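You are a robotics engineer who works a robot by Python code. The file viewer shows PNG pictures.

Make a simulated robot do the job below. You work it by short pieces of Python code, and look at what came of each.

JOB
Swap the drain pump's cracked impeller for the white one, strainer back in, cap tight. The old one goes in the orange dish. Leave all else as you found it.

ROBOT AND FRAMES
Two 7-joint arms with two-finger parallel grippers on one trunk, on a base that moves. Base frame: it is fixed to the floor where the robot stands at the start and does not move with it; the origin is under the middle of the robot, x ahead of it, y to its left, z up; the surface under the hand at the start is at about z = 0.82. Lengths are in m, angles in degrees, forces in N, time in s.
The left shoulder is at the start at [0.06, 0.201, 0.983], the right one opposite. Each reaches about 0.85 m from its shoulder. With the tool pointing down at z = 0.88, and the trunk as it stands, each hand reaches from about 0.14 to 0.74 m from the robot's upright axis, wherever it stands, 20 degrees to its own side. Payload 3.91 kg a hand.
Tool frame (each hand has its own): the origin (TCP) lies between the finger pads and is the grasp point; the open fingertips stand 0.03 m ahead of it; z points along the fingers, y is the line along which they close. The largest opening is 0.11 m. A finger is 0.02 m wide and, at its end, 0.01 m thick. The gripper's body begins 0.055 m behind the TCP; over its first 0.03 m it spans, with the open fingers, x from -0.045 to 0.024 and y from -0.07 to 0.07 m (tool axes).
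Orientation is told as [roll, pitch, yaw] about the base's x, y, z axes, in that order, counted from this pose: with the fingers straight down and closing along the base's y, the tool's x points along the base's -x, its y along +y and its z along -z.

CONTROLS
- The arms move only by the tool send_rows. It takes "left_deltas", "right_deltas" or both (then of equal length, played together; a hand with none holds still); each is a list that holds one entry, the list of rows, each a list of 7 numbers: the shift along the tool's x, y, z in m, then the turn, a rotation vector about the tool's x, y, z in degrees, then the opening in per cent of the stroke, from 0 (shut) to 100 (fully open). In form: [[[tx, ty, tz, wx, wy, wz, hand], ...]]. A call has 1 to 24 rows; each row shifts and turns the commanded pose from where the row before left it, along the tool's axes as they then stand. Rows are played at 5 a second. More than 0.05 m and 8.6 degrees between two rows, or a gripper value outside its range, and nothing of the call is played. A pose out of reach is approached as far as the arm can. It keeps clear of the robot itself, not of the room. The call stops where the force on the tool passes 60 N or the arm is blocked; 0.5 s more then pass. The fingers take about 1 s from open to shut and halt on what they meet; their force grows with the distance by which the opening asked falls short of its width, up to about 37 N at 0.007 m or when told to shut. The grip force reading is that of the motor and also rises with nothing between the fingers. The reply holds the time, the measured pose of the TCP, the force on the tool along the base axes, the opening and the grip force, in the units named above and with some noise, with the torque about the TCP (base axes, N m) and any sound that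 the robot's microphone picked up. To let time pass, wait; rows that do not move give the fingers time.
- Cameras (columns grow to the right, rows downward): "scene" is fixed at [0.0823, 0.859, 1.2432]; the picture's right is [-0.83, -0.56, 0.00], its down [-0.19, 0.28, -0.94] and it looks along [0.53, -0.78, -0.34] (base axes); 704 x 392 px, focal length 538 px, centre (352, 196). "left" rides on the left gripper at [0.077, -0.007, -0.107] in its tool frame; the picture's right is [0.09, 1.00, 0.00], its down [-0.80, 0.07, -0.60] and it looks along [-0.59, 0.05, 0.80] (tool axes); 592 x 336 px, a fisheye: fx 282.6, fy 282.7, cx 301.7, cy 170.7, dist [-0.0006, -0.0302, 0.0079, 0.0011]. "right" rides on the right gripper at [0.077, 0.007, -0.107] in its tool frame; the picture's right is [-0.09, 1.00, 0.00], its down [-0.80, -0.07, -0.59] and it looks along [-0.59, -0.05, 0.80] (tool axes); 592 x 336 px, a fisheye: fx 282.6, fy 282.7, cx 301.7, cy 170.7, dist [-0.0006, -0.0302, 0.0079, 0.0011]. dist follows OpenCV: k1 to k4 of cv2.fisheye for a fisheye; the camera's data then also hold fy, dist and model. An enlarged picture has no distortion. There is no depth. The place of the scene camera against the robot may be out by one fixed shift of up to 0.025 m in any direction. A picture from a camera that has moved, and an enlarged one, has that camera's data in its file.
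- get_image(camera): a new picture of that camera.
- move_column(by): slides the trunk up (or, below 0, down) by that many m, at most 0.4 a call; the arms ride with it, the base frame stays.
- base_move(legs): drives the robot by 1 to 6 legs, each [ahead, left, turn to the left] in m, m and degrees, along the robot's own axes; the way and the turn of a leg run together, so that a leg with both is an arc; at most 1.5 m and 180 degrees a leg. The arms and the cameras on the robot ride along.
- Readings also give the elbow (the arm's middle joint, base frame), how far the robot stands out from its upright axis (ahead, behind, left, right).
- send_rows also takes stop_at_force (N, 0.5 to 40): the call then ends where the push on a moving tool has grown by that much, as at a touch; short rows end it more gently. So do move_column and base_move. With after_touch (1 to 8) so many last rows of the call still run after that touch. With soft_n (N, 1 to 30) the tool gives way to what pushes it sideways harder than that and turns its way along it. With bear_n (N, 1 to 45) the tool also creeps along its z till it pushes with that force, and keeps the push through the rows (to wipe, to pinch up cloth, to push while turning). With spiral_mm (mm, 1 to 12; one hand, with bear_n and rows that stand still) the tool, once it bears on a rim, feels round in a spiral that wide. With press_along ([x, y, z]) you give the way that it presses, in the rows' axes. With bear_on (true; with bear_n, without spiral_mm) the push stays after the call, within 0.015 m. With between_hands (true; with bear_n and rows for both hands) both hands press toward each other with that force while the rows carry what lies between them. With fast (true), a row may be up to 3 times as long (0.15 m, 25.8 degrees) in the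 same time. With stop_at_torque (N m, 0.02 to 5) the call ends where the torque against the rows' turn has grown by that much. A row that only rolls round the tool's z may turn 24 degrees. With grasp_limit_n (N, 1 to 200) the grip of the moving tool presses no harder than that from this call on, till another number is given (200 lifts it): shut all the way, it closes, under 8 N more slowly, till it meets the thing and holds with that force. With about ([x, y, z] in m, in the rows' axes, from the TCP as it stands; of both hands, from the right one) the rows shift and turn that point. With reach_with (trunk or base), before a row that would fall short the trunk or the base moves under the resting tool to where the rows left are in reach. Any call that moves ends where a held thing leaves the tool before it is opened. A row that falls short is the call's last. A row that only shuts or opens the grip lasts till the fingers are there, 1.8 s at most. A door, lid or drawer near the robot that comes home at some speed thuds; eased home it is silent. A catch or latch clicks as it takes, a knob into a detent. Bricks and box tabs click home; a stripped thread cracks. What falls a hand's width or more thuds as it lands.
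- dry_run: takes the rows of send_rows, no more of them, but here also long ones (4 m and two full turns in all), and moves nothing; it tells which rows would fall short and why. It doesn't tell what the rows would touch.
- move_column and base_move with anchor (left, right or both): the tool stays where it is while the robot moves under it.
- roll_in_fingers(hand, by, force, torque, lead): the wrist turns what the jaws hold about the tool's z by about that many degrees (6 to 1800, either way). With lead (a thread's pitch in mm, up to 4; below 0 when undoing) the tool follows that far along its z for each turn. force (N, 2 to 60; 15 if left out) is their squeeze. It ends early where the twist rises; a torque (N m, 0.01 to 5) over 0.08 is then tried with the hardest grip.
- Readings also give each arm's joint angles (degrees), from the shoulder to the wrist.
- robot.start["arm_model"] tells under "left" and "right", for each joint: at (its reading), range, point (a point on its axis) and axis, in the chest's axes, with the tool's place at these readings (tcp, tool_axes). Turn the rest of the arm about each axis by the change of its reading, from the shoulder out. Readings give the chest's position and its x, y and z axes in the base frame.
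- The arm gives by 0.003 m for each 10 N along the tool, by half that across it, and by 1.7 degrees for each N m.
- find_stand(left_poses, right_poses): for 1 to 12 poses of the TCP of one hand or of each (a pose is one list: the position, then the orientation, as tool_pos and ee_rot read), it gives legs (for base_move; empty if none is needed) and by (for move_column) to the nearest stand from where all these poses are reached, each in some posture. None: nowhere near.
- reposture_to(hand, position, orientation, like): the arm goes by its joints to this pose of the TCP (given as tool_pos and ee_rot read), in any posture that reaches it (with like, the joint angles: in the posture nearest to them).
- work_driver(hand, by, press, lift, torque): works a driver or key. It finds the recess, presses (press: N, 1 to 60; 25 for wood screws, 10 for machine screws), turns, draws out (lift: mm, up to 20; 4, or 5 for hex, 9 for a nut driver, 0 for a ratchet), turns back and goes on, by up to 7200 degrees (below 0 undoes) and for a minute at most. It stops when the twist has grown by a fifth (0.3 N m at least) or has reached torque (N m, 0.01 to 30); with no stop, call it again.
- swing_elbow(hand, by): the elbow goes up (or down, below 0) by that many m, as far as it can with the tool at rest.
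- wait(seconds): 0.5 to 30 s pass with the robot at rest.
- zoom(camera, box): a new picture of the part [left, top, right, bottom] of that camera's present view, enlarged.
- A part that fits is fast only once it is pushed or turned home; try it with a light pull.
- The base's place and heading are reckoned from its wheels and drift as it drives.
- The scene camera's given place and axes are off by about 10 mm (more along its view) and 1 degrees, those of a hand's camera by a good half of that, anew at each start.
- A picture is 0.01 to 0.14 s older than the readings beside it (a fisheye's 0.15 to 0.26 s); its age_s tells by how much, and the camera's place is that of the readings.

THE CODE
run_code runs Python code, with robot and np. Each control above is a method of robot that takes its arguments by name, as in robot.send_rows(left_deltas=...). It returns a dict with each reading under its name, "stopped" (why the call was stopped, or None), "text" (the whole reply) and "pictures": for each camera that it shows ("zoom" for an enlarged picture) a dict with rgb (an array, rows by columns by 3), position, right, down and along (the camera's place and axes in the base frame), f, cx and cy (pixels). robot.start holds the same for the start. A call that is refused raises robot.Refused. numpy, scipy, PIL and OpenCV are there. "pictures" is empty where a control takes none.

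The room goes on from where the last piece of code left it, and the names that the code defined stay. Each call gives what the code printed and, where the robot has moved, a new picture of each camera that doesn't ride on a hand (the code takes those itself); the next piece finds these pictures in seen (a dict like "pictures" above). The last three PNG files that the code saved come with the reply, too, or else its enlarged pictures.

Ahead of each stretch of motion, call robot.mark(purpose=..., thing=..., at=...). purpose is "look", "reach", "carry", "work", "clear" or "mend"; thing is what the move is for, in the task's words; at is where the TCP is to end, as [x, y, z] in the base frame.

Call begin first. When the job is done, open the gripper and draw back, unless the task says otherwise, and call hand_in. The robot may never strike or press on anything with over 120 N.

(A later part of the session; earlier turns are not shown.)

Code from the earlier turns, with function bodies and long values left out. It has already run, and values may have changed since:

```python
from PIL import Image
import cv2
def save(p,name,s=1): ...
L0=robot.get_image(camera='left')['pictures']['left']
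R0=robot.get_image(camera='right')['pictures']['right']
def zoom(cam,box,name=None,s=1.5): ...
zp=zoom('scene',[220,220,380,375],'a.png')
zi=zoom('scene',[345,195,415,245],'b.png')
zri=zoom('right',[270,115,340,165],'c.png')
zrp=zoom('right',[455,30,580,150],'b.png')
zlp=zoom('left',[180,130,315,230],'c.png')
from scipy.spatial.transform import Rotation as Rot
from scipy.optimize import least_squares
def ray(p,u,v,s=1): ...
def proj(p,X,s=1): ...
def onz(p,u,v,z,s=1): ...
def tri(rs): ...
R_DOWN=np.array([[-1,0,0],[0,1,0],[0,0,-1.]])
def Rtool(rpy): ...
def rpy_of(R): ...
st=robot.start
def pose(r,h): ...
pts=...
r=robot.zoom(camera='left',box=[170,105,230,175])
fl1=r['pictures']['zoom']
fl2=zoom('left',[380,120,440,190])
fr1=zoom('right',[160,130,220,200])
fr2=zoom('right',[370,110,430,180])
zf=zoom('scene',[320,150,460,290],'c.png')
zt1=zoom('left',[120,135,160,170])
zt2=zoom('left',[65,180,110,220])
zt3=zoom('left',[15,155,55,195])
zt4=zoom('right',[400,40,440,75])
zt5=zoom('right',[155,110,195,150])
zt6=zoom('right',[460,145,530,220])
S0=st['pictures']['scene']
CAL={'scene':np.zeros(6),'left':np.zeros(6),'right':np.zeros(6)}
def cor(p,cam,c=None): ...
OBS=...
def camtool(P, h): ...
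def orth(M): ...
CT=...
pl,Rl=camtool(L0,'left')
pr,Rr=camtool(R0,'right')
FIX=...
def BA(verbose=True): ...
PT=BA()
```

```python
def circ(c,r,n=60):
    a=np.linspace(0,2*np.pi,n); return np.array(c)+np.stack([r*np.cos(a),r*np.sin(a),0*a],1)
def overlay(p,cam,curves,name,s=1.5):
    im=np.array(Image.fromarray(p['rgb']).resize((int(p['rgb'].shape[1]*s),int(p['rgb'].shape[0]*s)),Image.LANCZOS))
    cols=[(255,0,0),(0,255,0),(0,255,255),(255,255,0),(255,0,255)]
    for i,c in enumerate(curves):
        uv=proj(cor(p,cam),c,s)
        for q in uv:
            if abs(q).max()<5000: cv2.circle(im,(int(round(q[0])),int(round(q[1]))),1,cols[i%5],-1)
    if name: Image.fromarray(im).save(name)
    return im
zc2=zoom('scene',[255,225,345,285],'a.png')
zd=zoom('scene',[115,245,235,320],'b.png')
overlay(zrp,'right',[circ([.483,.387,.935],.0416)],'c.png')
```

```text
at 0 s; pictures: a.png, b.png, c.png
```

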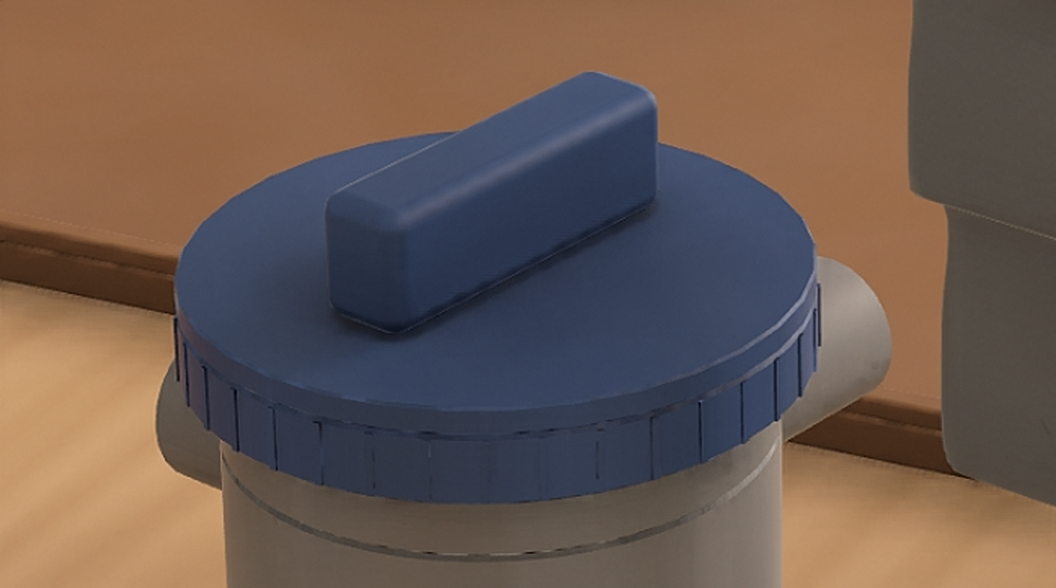

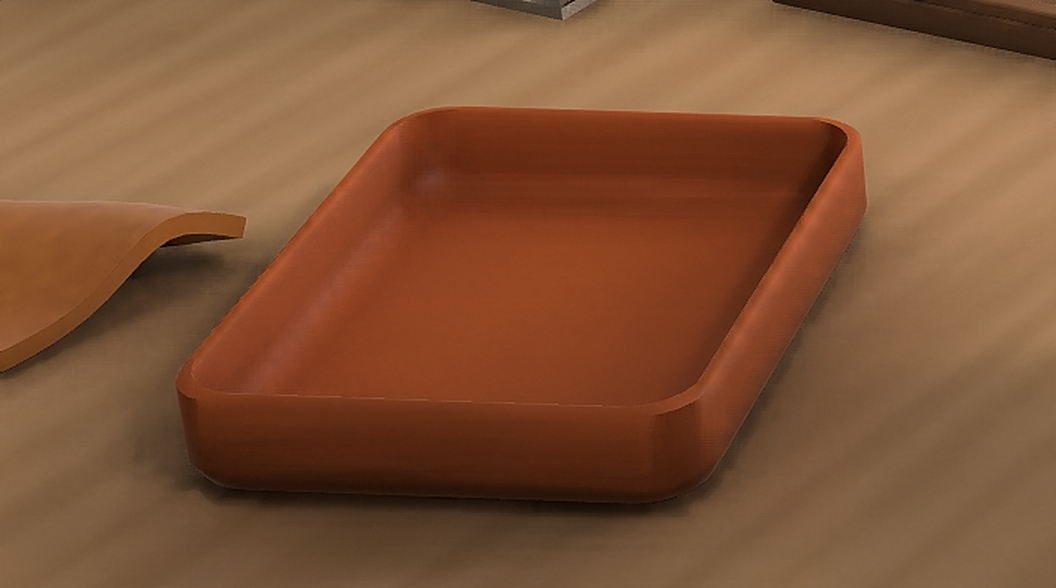

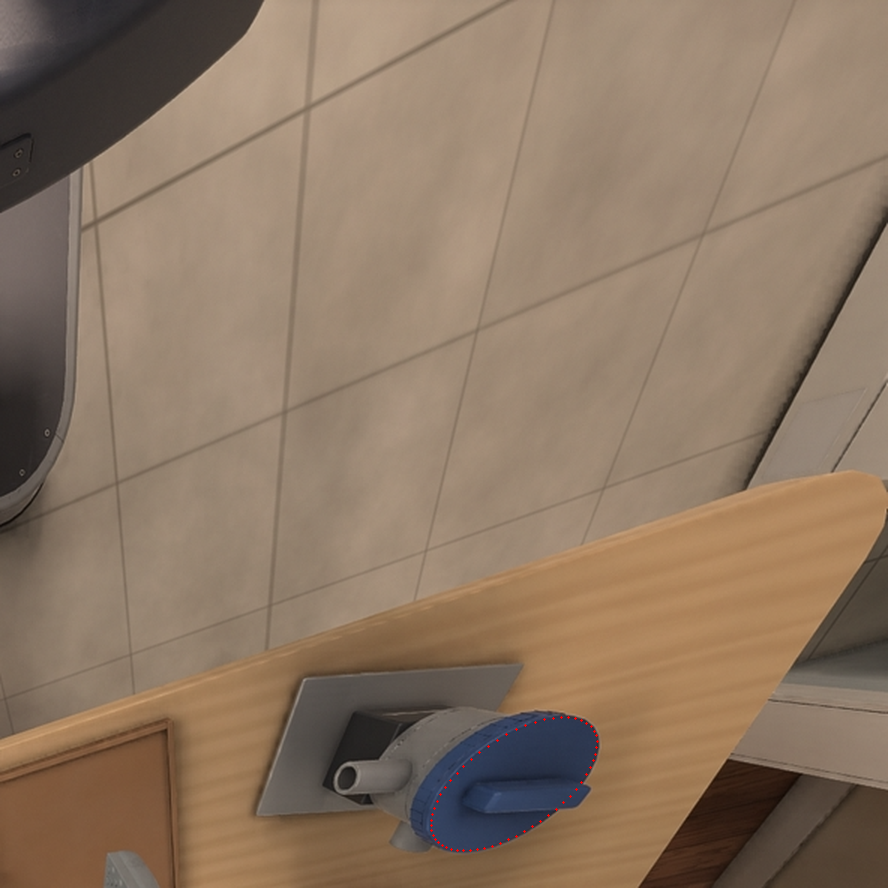

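```python
def fitcirc(obs,x0,fix={}):
    # obs: list of (cam,pic,scale,[(u,v)..]); x=[cx,cy,z,r]
    idx=[i for i in range(4) if i not in fix]
    def full(y):
        x=np.array(x0,float); x[idx]=y
        for k,v in fix.items(): x[k]=v
        return x
    def res(y):
        x=full(y); o=[]
        for c,p,s,uv in obs:
            q=cor(p,c)
            for u,v in uv: o.append(np.linalg.norm(onz(q,u,v,x[2],s)[:2]-x[:2])-x[3])
        return np.array(o)*1000
    s=least_squares(res,np.array(x0,float)[idx],x_scale=.001); return full(s.x),float(np.sqrt(np.mean(s.fun**2)))
capobs=[('scene',zc2,1.5,[(175,282),(200,225),(300,160),(430,133),(700,153),(790,205),(817,255),(780,330),(650,392),(500,410),(350,395),(230,350)]),
('right',zrp,1.5,[(599,740),(570,716),(520,726),(460,770),(430,825),(460,853),(510,840)]),
('left',zlp,1.5,[(380,612),(270,622),(190,662),(470,637),(550,688)])]
cx,e=fitcirc(capobs,[.483,.387,.935,.0416]);print(cx,e)
q=cor(zc2,'scene')
a=onz(q,400,333,cx[2],1.5);b=onz(q,660,200,cx[2],1.5);c=onz(q,328,310,cx[2],1.5)
print(a,b,c,np.degrees(np.arctan2(*(a-b)[1::-1])),np.linalg.norm(a-b),np.linalg.norm(a-c))
print('bar top',proj(q,[a+[0,0,.014],a+[0,0,.016],a+[0,0,.018]],1.5))
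print('cap bottom',proj(q,[onz(q,500,410,cx[2],1.5)-[0,0,h] for h in (.012,.014,.016)],1.5))
print('plate dir',np.degrees(np.arctan2(*(PT['plNL']-PT['plNR'])[1::-1])))
q=cor(zd,'scene'); q2=cor(zt6,'right')
dc=[tri([ray(q,*a,1.5),ray(q2,b[0]-592,b[1])]) for a,b in (((850,122),(674,312)),((690,405),(1048,152)),((180,392),(1084,325)),((415,110),(738,458)))]
for d in dc: print(d)
DISH=np.mean([d[0] for d in dc],0);print(DISH)
print('table edge',[onz(cor(L0,'left'),u,v,.823,2) for u,v in ((430,232),(600,210),(790,197),(872,270),(868,330))])
print('rag',[onz(cor(S0,'scene'),u,v,.823) for u,v in ((138,280),(55,335),(0,345))])
print(robot.find_stand(left_poses=[[.483,.387,.965,0,0,-90],[.483,.387,.965,0,0,170],[DISH[0],DISH[1],.87,0,0,0],[.573,.044,.865,0,0,0],[.483,.387,1.05,0,0,0]])['text'])
```

```text
[0.4823 0.3886 0.9338 0.042 ] 1.2366857312174373
[0.4778 0.4115 0.9338] [0.4755 0.3617 0.9338] [0.4897 0.412  0.9338] 87.29032893883733 0.04988379518366455 0.011811539385927643
bar top [[395.8375 233.3103]
 [395.2683 218.9715]
 [394.6979 204.6027]]
cap bottom [[502.601  496.0369]
 [503.0656 510.2955]
 [503.5291 524.5241]]
plate dir 88.3661810093456
(array([0.687 , 0.3499, 0.8447]), [0.001, 0.001])
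(array([0.6242, 0.4448, 0.8481]), [0.003, 0.003])
(array([0.7029, 0.4938, 0.8475]), [0.0029, 0.0029])
(array([0.7646, 0.3974, 0.8448]), [0.0017, 0.0017])
[0.6947 0.4215 0.8463]
table edge [array([0.386 , 0.3468, 0.823 ]), array([0.3631, 0.4571, 0.823 ]), array([0.3397, 0.5765, 0.823 ]), array([0.384 , 0.6528, 0.823 ]), array([0.4349, 0.6685, 0.823 ])]
rag [array([0.7673, 0.4389, 0.823 ]), array([0.7276, 0.5903, 0.823 ]), array([0.7629, 0.6418, 0.823 ])]
legs: [[0.15, 0.15, 0.0]]
by: 0.0
at 0 s; pictures: scene
```

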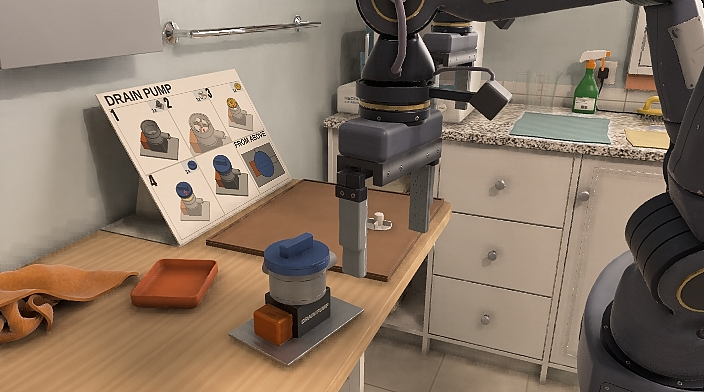

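```python
def delta(p0,R0_,p1,R1,g):
    return [*(R0_.T@(np.array(p1)-p0)),*Rot.from_matrix(R0_.T@R1).as_rotvec(degrees=True),g]
def dry(h,p,R,poses):
    rows=[]
    for q in poses:
        R1=Rtool(q[3:]); rows.append([float(v) for v in delta(p,R,q[:3],R1,50)]); p=np.array(q[:3]);R=R1
    try: return robot.dry_run(**{h+'_deltas':[rows]})['text']
    except robot.Refused as e: return str(e)
p,R=pose(st,'left')
print(1,dry('left',p,R,[[.483,.388,1.02,0,0,-92],[.483,.388,.965,0,0,-92],[.483,.388,.965,0,0,0],[.483,.388,.965,0,0,90],[.483,.388,.965,0,0,160],[.483,.388,.965,0,0,180],[.483,.388,.965,0,0,200]]))
print(2,dry('left',p,R,[[.483,.388,1.02,0,0,0],[.66,.42,.95,0,0,0],[.66,.42,.87,0,0,0]]))
print(3,dry('left',p,R,[[.483,.388,1.02,0,0,0],[.695,.42,.92,0,0,0],[.695,.42,.87,0,0,0]]))
print(4,dry('left',p,R,[[.483,.388,1.02,0,0,0],[.68,.41,.92,0,0,0],[.68,.41,.87,0,0,0]]))
print(5,dry('left',p,R,[[.483,.388,1.02,0,0,0],[.573,.044,.95,0,0,0],[.573,.044,.865,0,0,0]]))
p,R=pose(st,'right')
print(6,dry('right',p,R,[[.573,.044,.95,0,0,0],[.573,.044,.865,0,0,0],[.573,.044,1,0,0,0],[.483,.25,1,0,0,0]]))
print(robot.find_stand(right_poses=[[.483,.388,1.0,0,0,45],[.483,.388,.92,0,0,45],[.573,.044,.865,0,0,0]])['text'])
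```

```text
1 every row is in reach
2 left hand would fall short: row 2 (row 2: joint 4 at its end (1 is at the shoulder); short by 0.012 m and 0.0 degrees; another posture of the arm reaches the last pose; with reach_with the robot looks for a place from which the rows are in reach)
3 left hand would fall short: row 2, 3 (row 2: joint 4 at its end (1 is at the shoulder); short by 0.045 m and 0.0 degrees; no clear posture reaches the last pose from here; it does with the base 0.1 m ahead and 0.0 to the left; it does with the tool turned by [21.0, -21.0, 0.0] degrees about the base axes; with reach_with the robot looks for a place from which the rows are in reach)
4 left hand would fall short: row 2, 3 (row 2: joint 4 at its end (1 is at the shoulder); short by 0.023 m and 0.0 degrees; no clear posture reaches the last pose from here; it does with the base 0.1 m ahead and 0.0 to the left; it does with the tool turned by [21.0, -21.0, 0.0] degrees about the base axes; with reach_with the robot looks for a place from which the rows are in reach)
5 left hand would fall short: row 2 (row 2: the arm would meet the other arm; short by 0.011 m and 0.0 degrees; the last pose is in reach with the trunk moved by 0.05 m; with reach_with the robot looks for a place from which the rows are in reach)
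6 right hand would fall short: row 4 (row 4: joint 4 at its end (1 is at the shoulder); short by 0.012 m and 0.0 degrees; the last pose is in reach with the trunk moved by 0.05 m; with reach_with the robot looks for a place from which the rows are in reach)
legs: [[0.15, 0.225, 0.0]]
by: 0.0
at 0 s; pictures: scene
```

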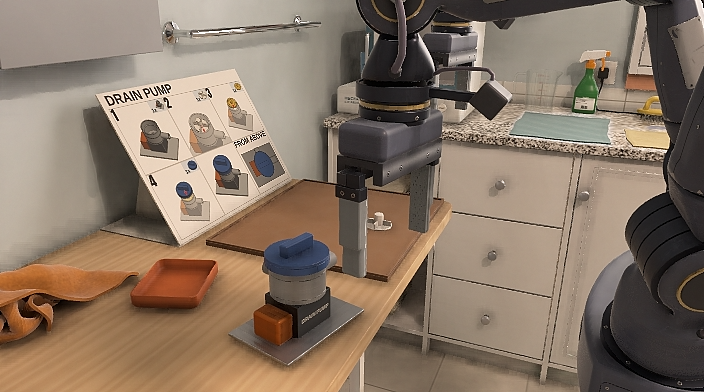

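```python
q=cor(L0,'left')
print('legs',onz(q,352,199,0,2),onz(q,693,148,0,2))
for z in (0,.15,.3): print('basket',z,onz(q,530,197,z,2),onz(q,420,215,z,2))
for z in (0.05,.15,.3): print('base',z,onz(q,260,5,z,2),onz(cor(zrp,'right'),83,180,z,1.5),onz(cor(zrp,'right'),62,470,z,1.5))
print('washer',onz(q,1057,140,0,2),onz(q,1063,0,0,2))
zoom('left',[100,0,400,130],'a.png')
zoom('right',[280,0,592,120],'b.png')
zoom('scene',[340,200,704,392],'c.png')
for b in ((.08,.2),(.1,.2)):
    f=lambda P:[[p[0]-b[0],p[1]-b[1],*p[2:]] for p in P]
    print(b,robot.find_stand(left_poses=f([[.483,.387,.965,0,0,-90],[.483,.387,.965,0,0,170],[DISH[0],DISH[1],.87,0,0,0],[DISH[0],DISH[1],.97,0,0,0],[.483,.387,1.05,0,0,0]]),
      right_poses=f([[.483,.388,1.02,0,0,30],[.483,.388,.92,0,0,30],[.573,.044,.865,0,0,0]]))['text'])
```

```text
legs [ 0.7123 -0.0993  0.    ] [0.5475 0.6593 0.    ]
basket 0 [0.692  0.3227 0.    ] [0.7488 0.0688 0.    ]
basket 0.15 [0.6311 0.3392 0.15  ] [0.6805 0.1184 0.15  ]
basket 0.3 [0.5702 0.3556 0.3   ] [0.6121 0.1679 0.3   ]
base 0.05 [ 0.2307 -0.2744  0.05  ] [-0.13   0.286  0.05 ] [0.167  0.2673 0.05  ]
base 0.15 [ 0.2301 -0.2087  0.15  ] [-0.0871  0.2658  0.15  ] [0.184  0.2488 0.15  ]
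base 0.3 [ 0.2292 -0.1102  0.3   ] [-0.0228  0.2356  0.3   ] [0.2095 0.221  0.3   ]
washer [0.3141 1.6279 0.    ] [-0.0545  1.5311  0.    ]
(0.08, 0.2) legs: [[0.075, 0.075, 0.0]]
by: 0.0
(0.1, 0.2) legs: [[0.075, 0.0, 0.0]]
by: 0.0
at 0 s; pictures: scene, a.png, b.png, c.png
```

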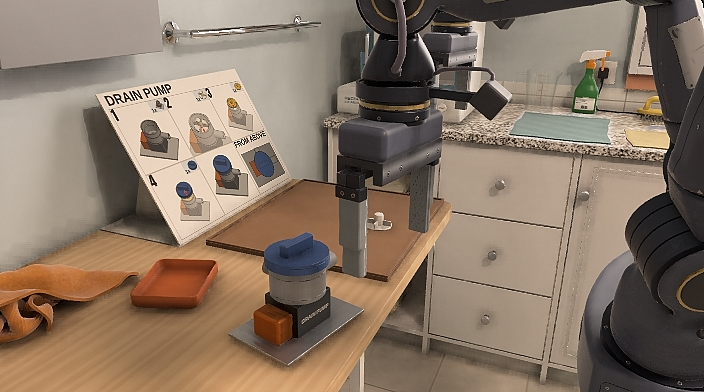

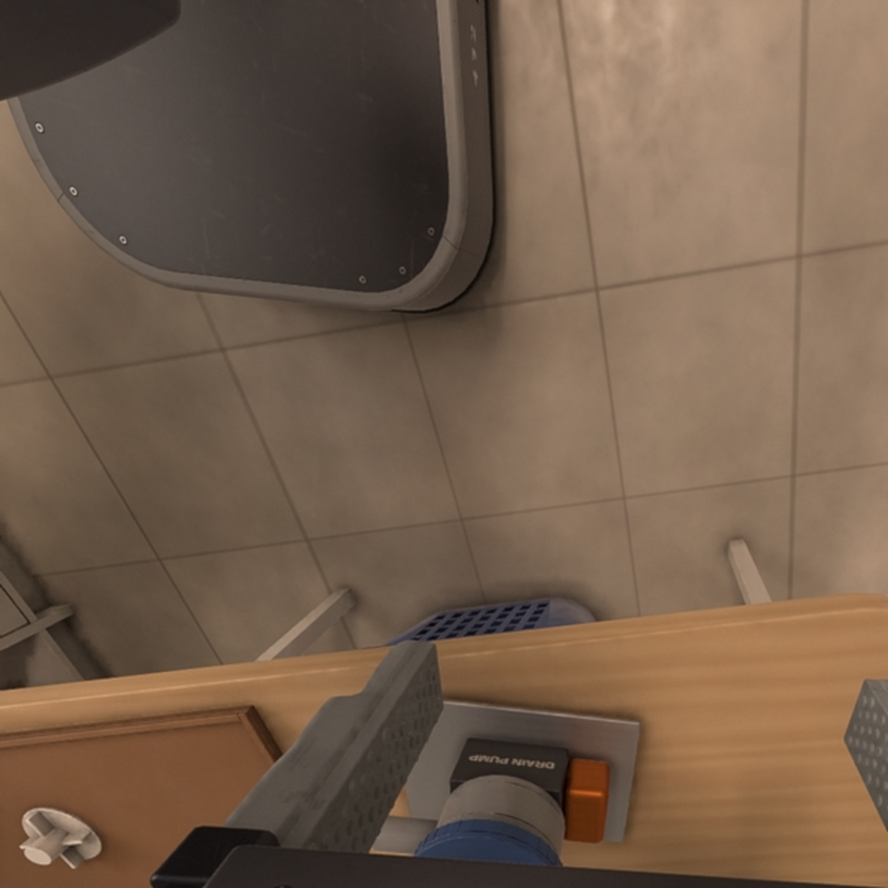

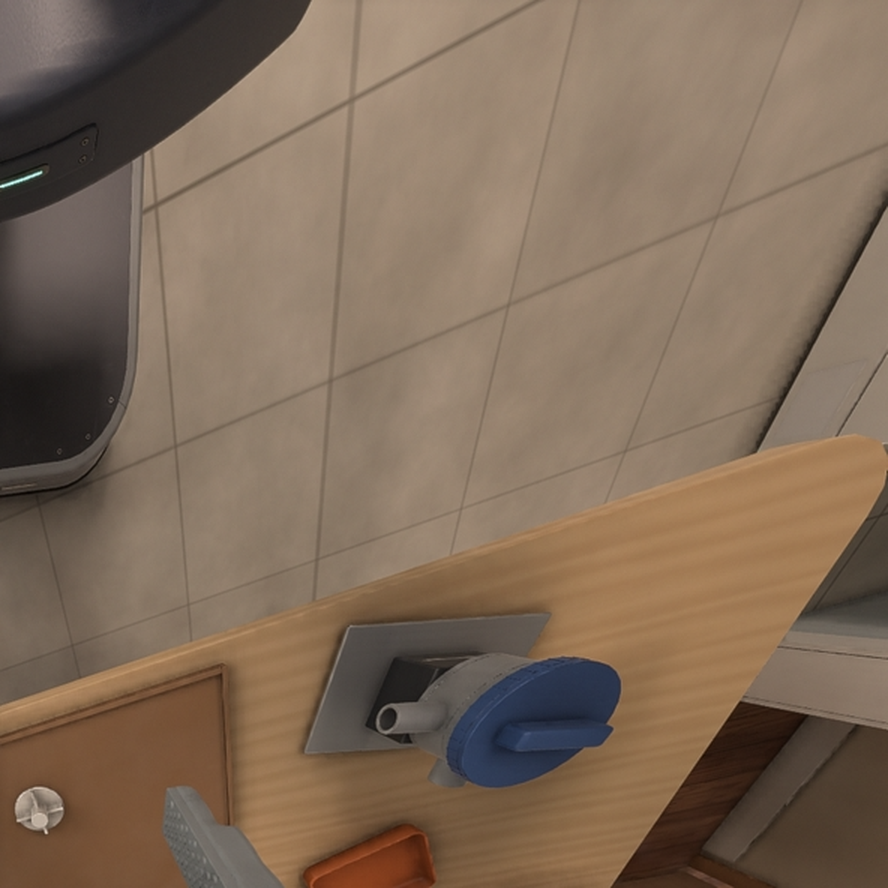

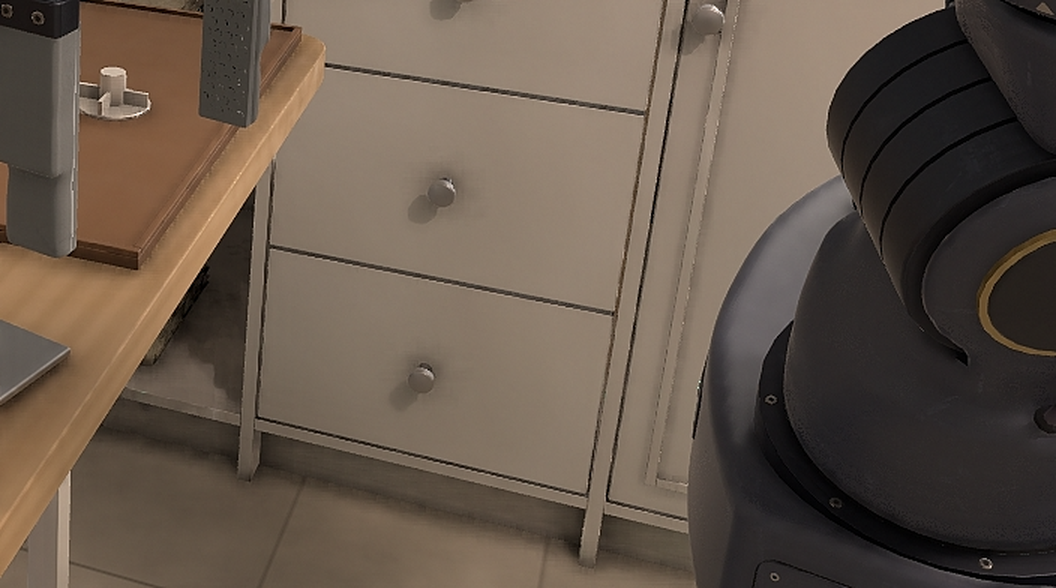

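```python
for z in (.7,.8): print('trunk',z,[onz(cor(zrp,'right'),u,v,z,1.5) for u,v in ((0,212),(130,135),(245,38))])
b=(.10,.22)
f=lambda P:[[p[0]-b[0],p[1]-b[1],*p[2:]] for p in P]
p,R=pose(st,'left')
print(1,dry('left',p,R,f([[.695,.52,.97,0,0,0],[.695,.42,.97,0,0,0],[.695,.42,.87,0,0,0]])))
p,R=pose(st,'right')
print(2,dry('right',p,R,f([[.573,.044,.95,0,0,0],[.573,.044,.865,0,0,0],[.573,.044,1,0,0,0],[.483,.388,1.02,0,0,30],[.483,.388,.92,0,0,30]])))
```

```text
trunk 0.7 [array([0.1554, 0.1018, 0.7   ]), array([0.1358, 0.1826, 0.7   ]), array([0.1115, 0.2447, 0.7   ])]
trunk 0.8 [array([0.1969, 0.0923, 0.8   ]), array([0.1812, 0.1569, 0.8   ]), array([0.1618, 0.2065, 0.8   ])]
1 every row is in reach
2 every row is in reach
at 0 s; pictures: scene
```

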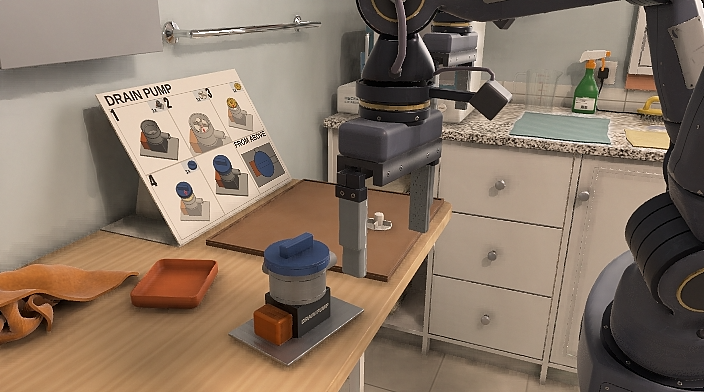

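```python
robot.mark(purpose='reach',thing="drain pump's cap",at=[.4823,.3886,1.02])
r=robot.base_move(legs=[[.10,.22,0]],anchor='both')
print(r['text']); cur=r
L1=robot.get_image(camera='left')['pictures']['left']; save(L1,'l.png',2)
R1=robot.get_image(camera='right')['pictures']['right']; save(R1,'r.png',2)
p,R=pose(cur,'left')
print(dry('left',p,R,[[.483,.388,1.02,0,0,-92],[.483,.388,.965,0,0,-92],[.483,.388,.965,0,0,0],[.483,.388,.965,0,0,90],[.483,.388,.965,0,0,160],[.483,.388,.965,0,0,180],[.483,.388,.965,0,0,200]]))
```

```text
clock: 5.6
left_tool_pos: [0.3063, 0.4551, 1.0452]
left_ee_rot: [-0.1, 0.2, -0.2]
left_contact_force: [0.0, -0.3, 0.3]
left_wrist_torque: [0.03, 0.03, 0.02]
left_opening: 0.1101
left_gripper_force: 0.1
left_joint angles: [18.2, -31.7, 22.6, 124.2, -8.4, 86.1, 1.9]
left_elbow: [-0.0029, 0.4672, 1.2694]
right_tool_pos: [0.4454, 0.0389, 1.0949]
right_ee_rot: [-0.2, 0.0, -0.3]
right_contact_force: [0.5, 0.1, 0.0]
right_wrist_torque: [0.02, -0.03, -0.04]
right_opening: 0.1097
right_gripper_force: 0.0
right_joint angles: [-49.1, 0.6, -24.5, 98.3, -17.9, 89.9, 26.1]
right_elbow: [0.1671, -0.0953, 1.3005]
trunk travel left (down, up): [-0.427, 0.163]
robot x, y, heading: [0.104, 0.2194, -0.3]
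stands out: [0.393, 0.287, 0.308, 0.388]
chest position: [0.1025, 0.2189, 0.9835]
chest axes: [[1.0, -0.005, -0.0004], [0.005, 1.0, 0.0], [0.0004, 0.0, 1.0]]
every row is in reach
at 6 s; pictures: scene, l.png, r.png
```

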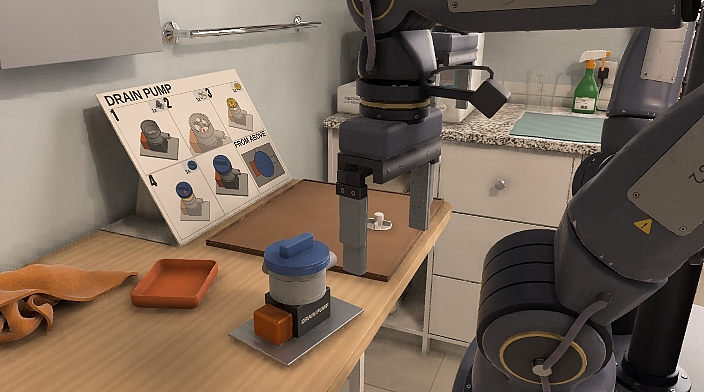

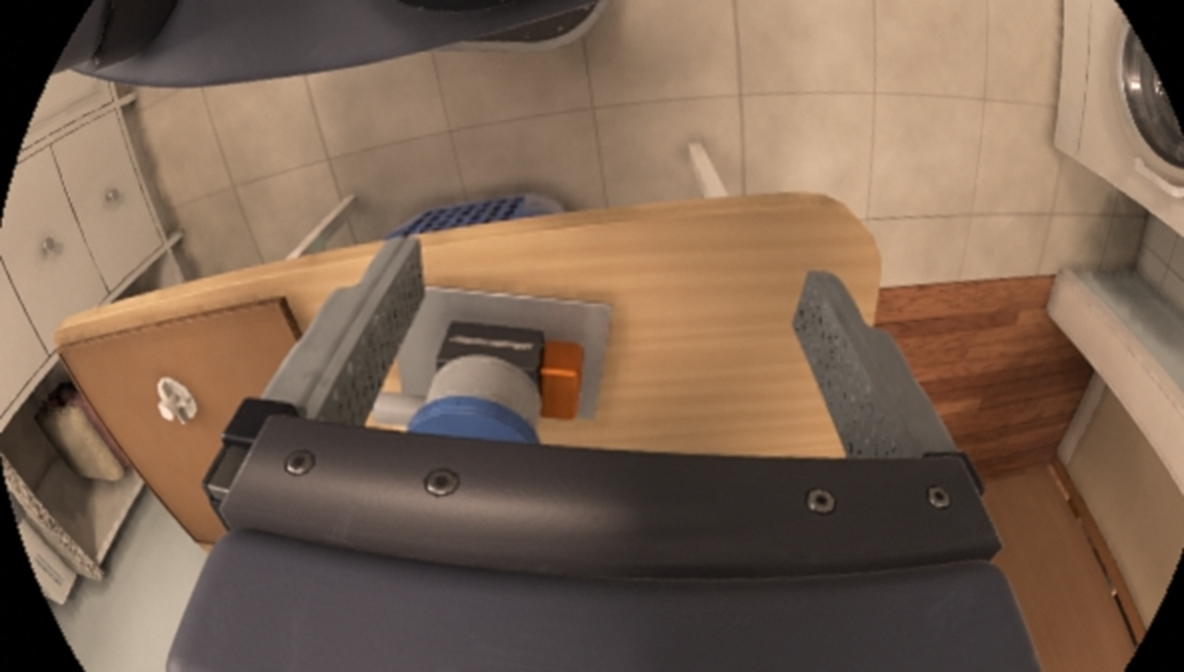

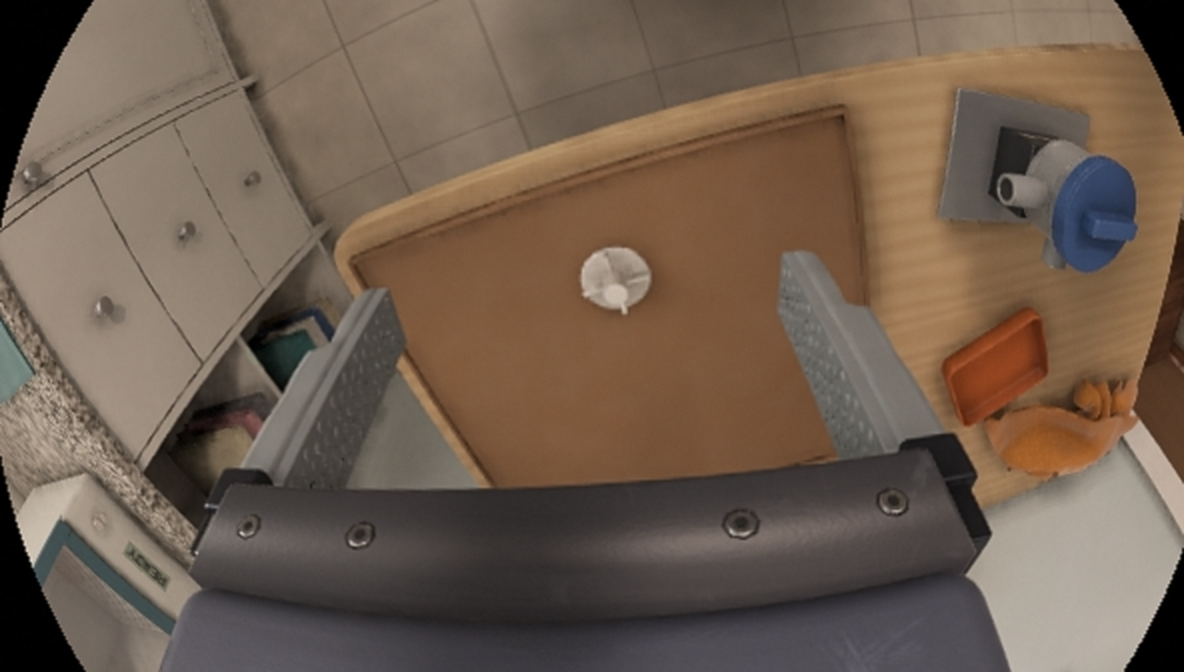

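```python
from scipy.interpolate import PchipInterpolator
GRIP={'left':100.,'right':100.}
def plan(h,wps,g=None,v=.04,w=8.0,nmin=3,start=None,n=None,gspan=(0,1)):
    """wps: [x,y,z,roll,pitch,yaw] list; smooth eased path from the measured pose"""
    if start is None:
        start=[*cur[h+'_tool_pos'],*cur[h+'_ee_rot']]
    W=np.array([start]+[list(x) for x in wps],float)
    W[0,5]+=360*np.round((W[1,5]-W[0,5])/360)
    seg=np.maximum(np.linalg.norm(np.diff(W[:,:3],axis=0),axis=1)/v,np.linalg.norm(np.diff(W[:,3:],axis=0),axis=1)/w)+1e-6
    s=np.r_[0,np.cumsum(seg)]; f=PchipInterpolator(s/s[-1],W)
    N=n or max(nmin,int(np.ceil(s[-1]))+2)
    while True:
        k=np.arange(N)+.5; sp=np.minimum(1,np.minimum(k,N-k)/2.2); t=np.r_[0,np.cumsum(sp)]/sp.sum()
        Q=f(np.clip(t,0,1)); g1=GRIP[h] if g is None else g
        G=GRIP[h]+(g1-GRIP[h])*np.clip((np.arange(1,N+1)/N-gspan[0])/(gspan[1]-gspan[0]),0,1)
        rows=[[float(x) for x in delta(Q[i,:3],Rtool(Q[i,3:]),Q[i+1,:3],Rtool(Q[i+1,3:]),G[i])] for i in range(N)]
        A=np.array(rows)
        if np.linalg.norm(A[:,:3],axis=1).max()<.0495 and np.linalg.norm(A[:,3:6],axis=1).max()<8.55: return rows
        N+=1
def brief(r,hs):
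    print('t',r.get('clock'),'stopped:',r['stopped'])
    for h in hs: print(' ',h,r[h+'_tool_pos'],r[h+'_ee_rot'],'F',r[h+'_contact_force'],'T',r[h+'_wrist_torque'],'op',r[h+'_opening'],'gf',r[h+'_gripper_force'],'j7',r[h+'_joint angles'][6])
    std=('clock','left_tool','left_ee','left_contact_force:','left_wrist_torque:','left_open','left_grip','left_joint','left_elbow','right_tool','right_ee','right_contact_force:','right_wrist_torque:','right_open','right_grip','right_joint','right_elbow','trunk travel','robot x','stands out','chest')
    for l in r['text'].split('\n'):
        if not l.startswith(std): print('  >>',l)
def send(rows,quiet=False,**kw):
    global cur
    n=max(len(x) for x in rows.values()); m=int(np.ceil(n/np.ceil(n/24)))
    for i in range(0,n,m):
        r=robot.send_rows(**{h+'_deltas':[[[float(a) for a in row] for row in x[i:i+m]]] for h,x in rows.items()},**kw); cur=r
        for h,x in rows.items(): GRIP[h]=x[i:i+m][-1][6]
        if r['stopped']: break
    if not quiet or r['stopped']: brief(r,rows)
    return r
def go(h,wps,g=None,v=.04,w=8.0,nmin=3,gspan=(0,1),**kw): return send({h:plan(h,wps,g,v,w,nmin,gspan=gspan)},**kw)
def img(h,name=None):
    p=robot.get_image(camera=h)['pictures'][h]
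    if name: save(p,name,2)
    return p
robot.mark(purpose='reach',thing="drain pump's cap",at=[.4823,.3886,.967])
go('left',[[.4823,.3886,1.005,0,0,-92]],g=36)
L2=img('left','l.png')
zl2=zoom('left',[220,70,400,230]); overlay(zl2,'left',[circ(cx[:3],cx[3])],'a.png')
```

```text
t 9.5 stopped: None
  left [0.4802, 0.3875, 1.0054] [-0.1, 0.1, -91.8] F [-1.4, -0.2, -0.1] T [0.0, -0.01, -0.01] op 0.0401 gf 0.1 j7 -61.6
  >> left joints allow a turn about the tool's z of: [110.0, -240.0]
at 10 s; pictures: scene, l.png, a.png
```

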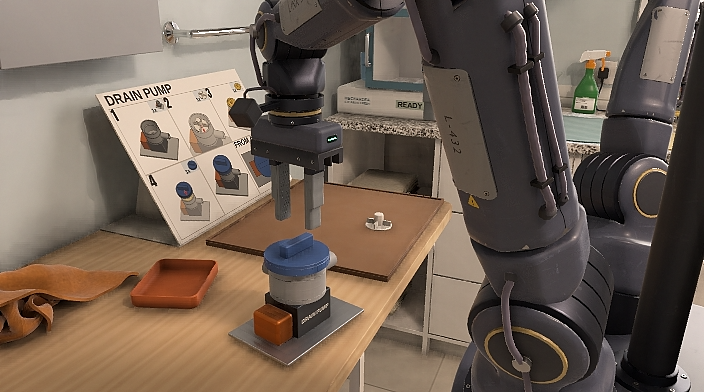

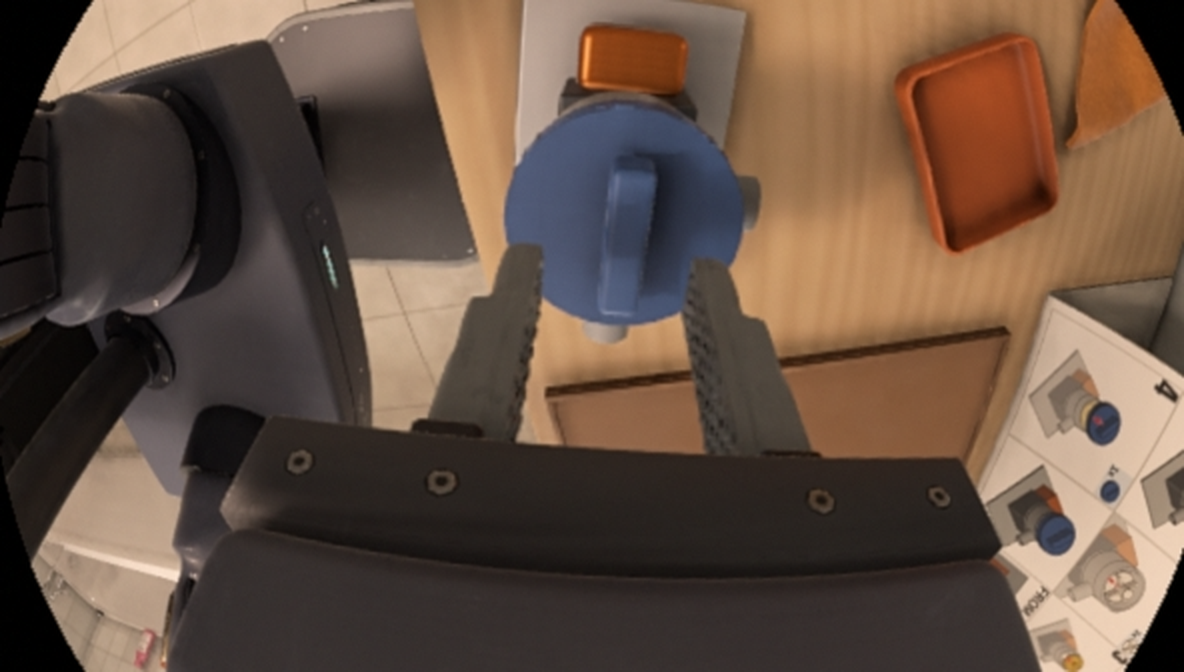

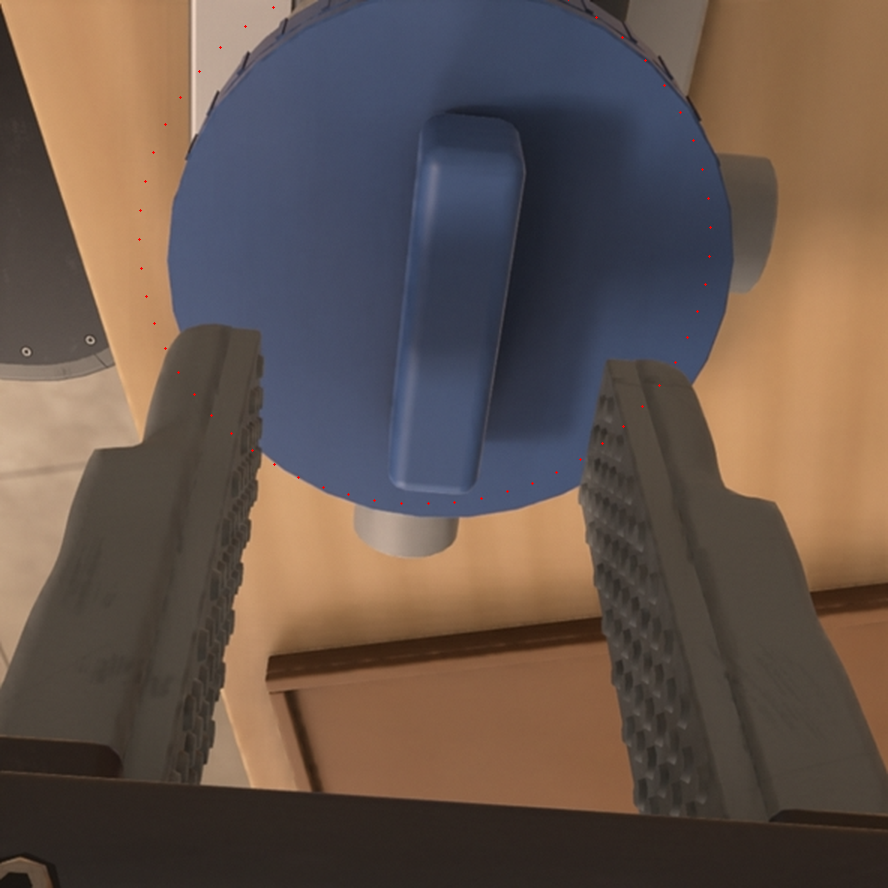

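```python
m1=zoom('left',[350,0,395,30]); m2=zoom('left',[480,150,525,185]); m3=zoom('left',[245,40,385,175])
Image.fromarray(np.hstack([m1['rgb'],m2['rgb']])).save('a.png')
save(m3,'b.png',1.5)
m4=zoom('scene',[195,175,345,260],'c.png')
for P in (L2,zl2,m1,m2,m3):
    p,R=camtool(P,'left'); print(p,rpy_of(R))
```

```text
[0.4824 0.3879 1.0049] [ -0.0233   0.079  -91.8441]
[0.4824 0.3879 1.0049] [ -0.0233   0.079  -91.8441]
[0.4824 0.3879 1.0049] [ -0.0233   0.079  -91.8441]
[0.4824 0.3879 1.0049] [ -0.0233   0.079  -91.8441]
[0.4824 0.3879 1.0049] [ -0.0233   0.079  -91.8441]
at 10 s; pictures: a.png, b.png, c.png
```

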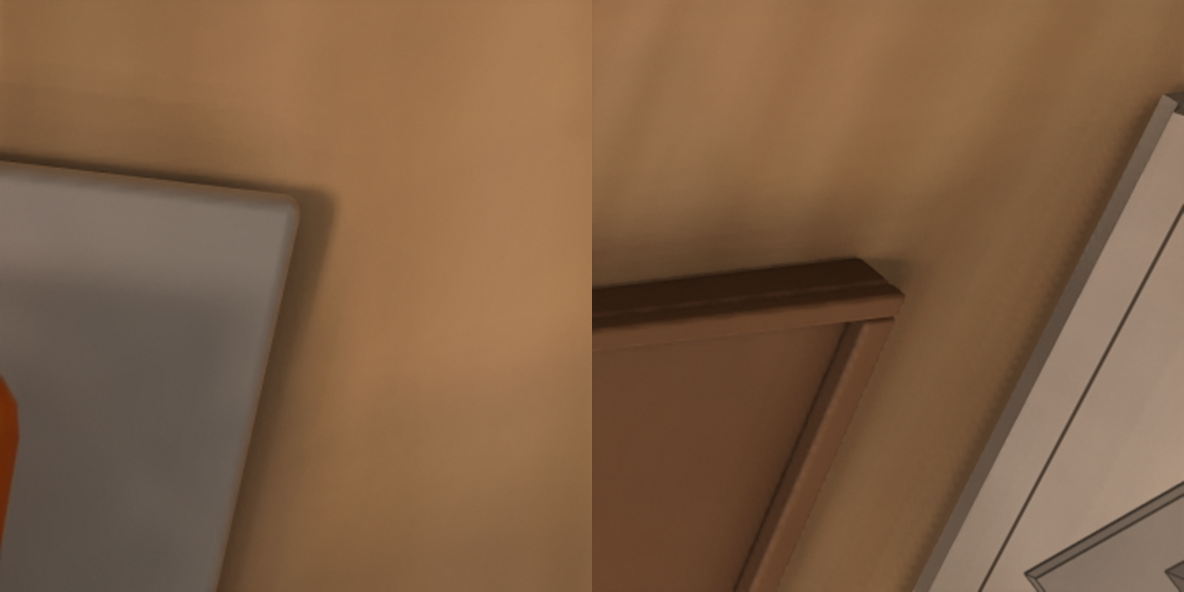

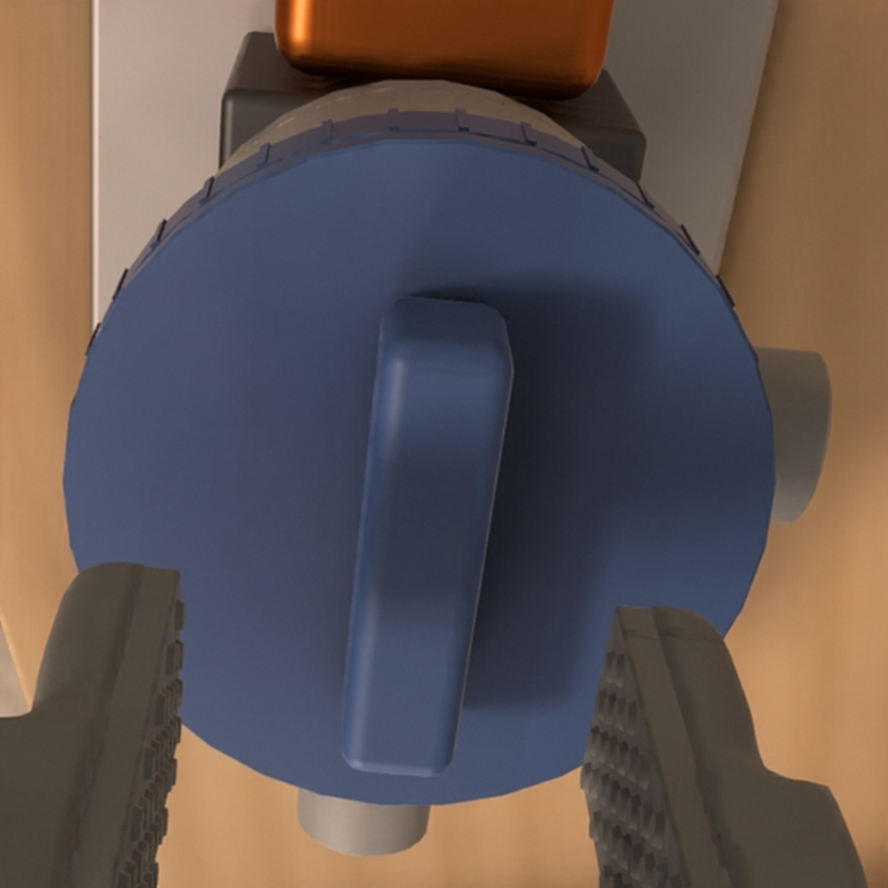

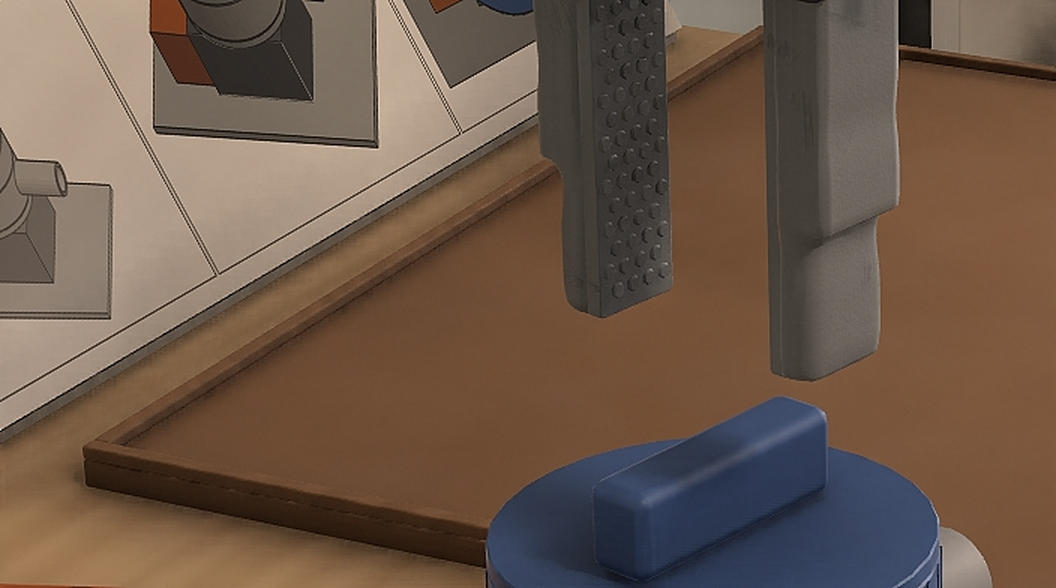

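```python
m5=zoom('right',[460,35,500,70]); m6=zoom('right',[520,40,565,75]); m7=zoom('right',[402,40,442,75]); m8=zoom('right',[285,120,330,160]); m9=zoom('right',[450,90,490,125]); m10=zoom('right',[520,72,575,140])
Image.fromarray(np.hstack([m5['rgb'],m6['rgb']])).save('a.png')
Image.fromarray(np.hstack([m7['rgb'],m8['rgb']])).save('b.png')
Image.fromarray(np.hstack([m9['rgb'],m10['rgb']])).save('c.png')
```

```text
at 10 s; pictures: a.png, b.png, c.png
```

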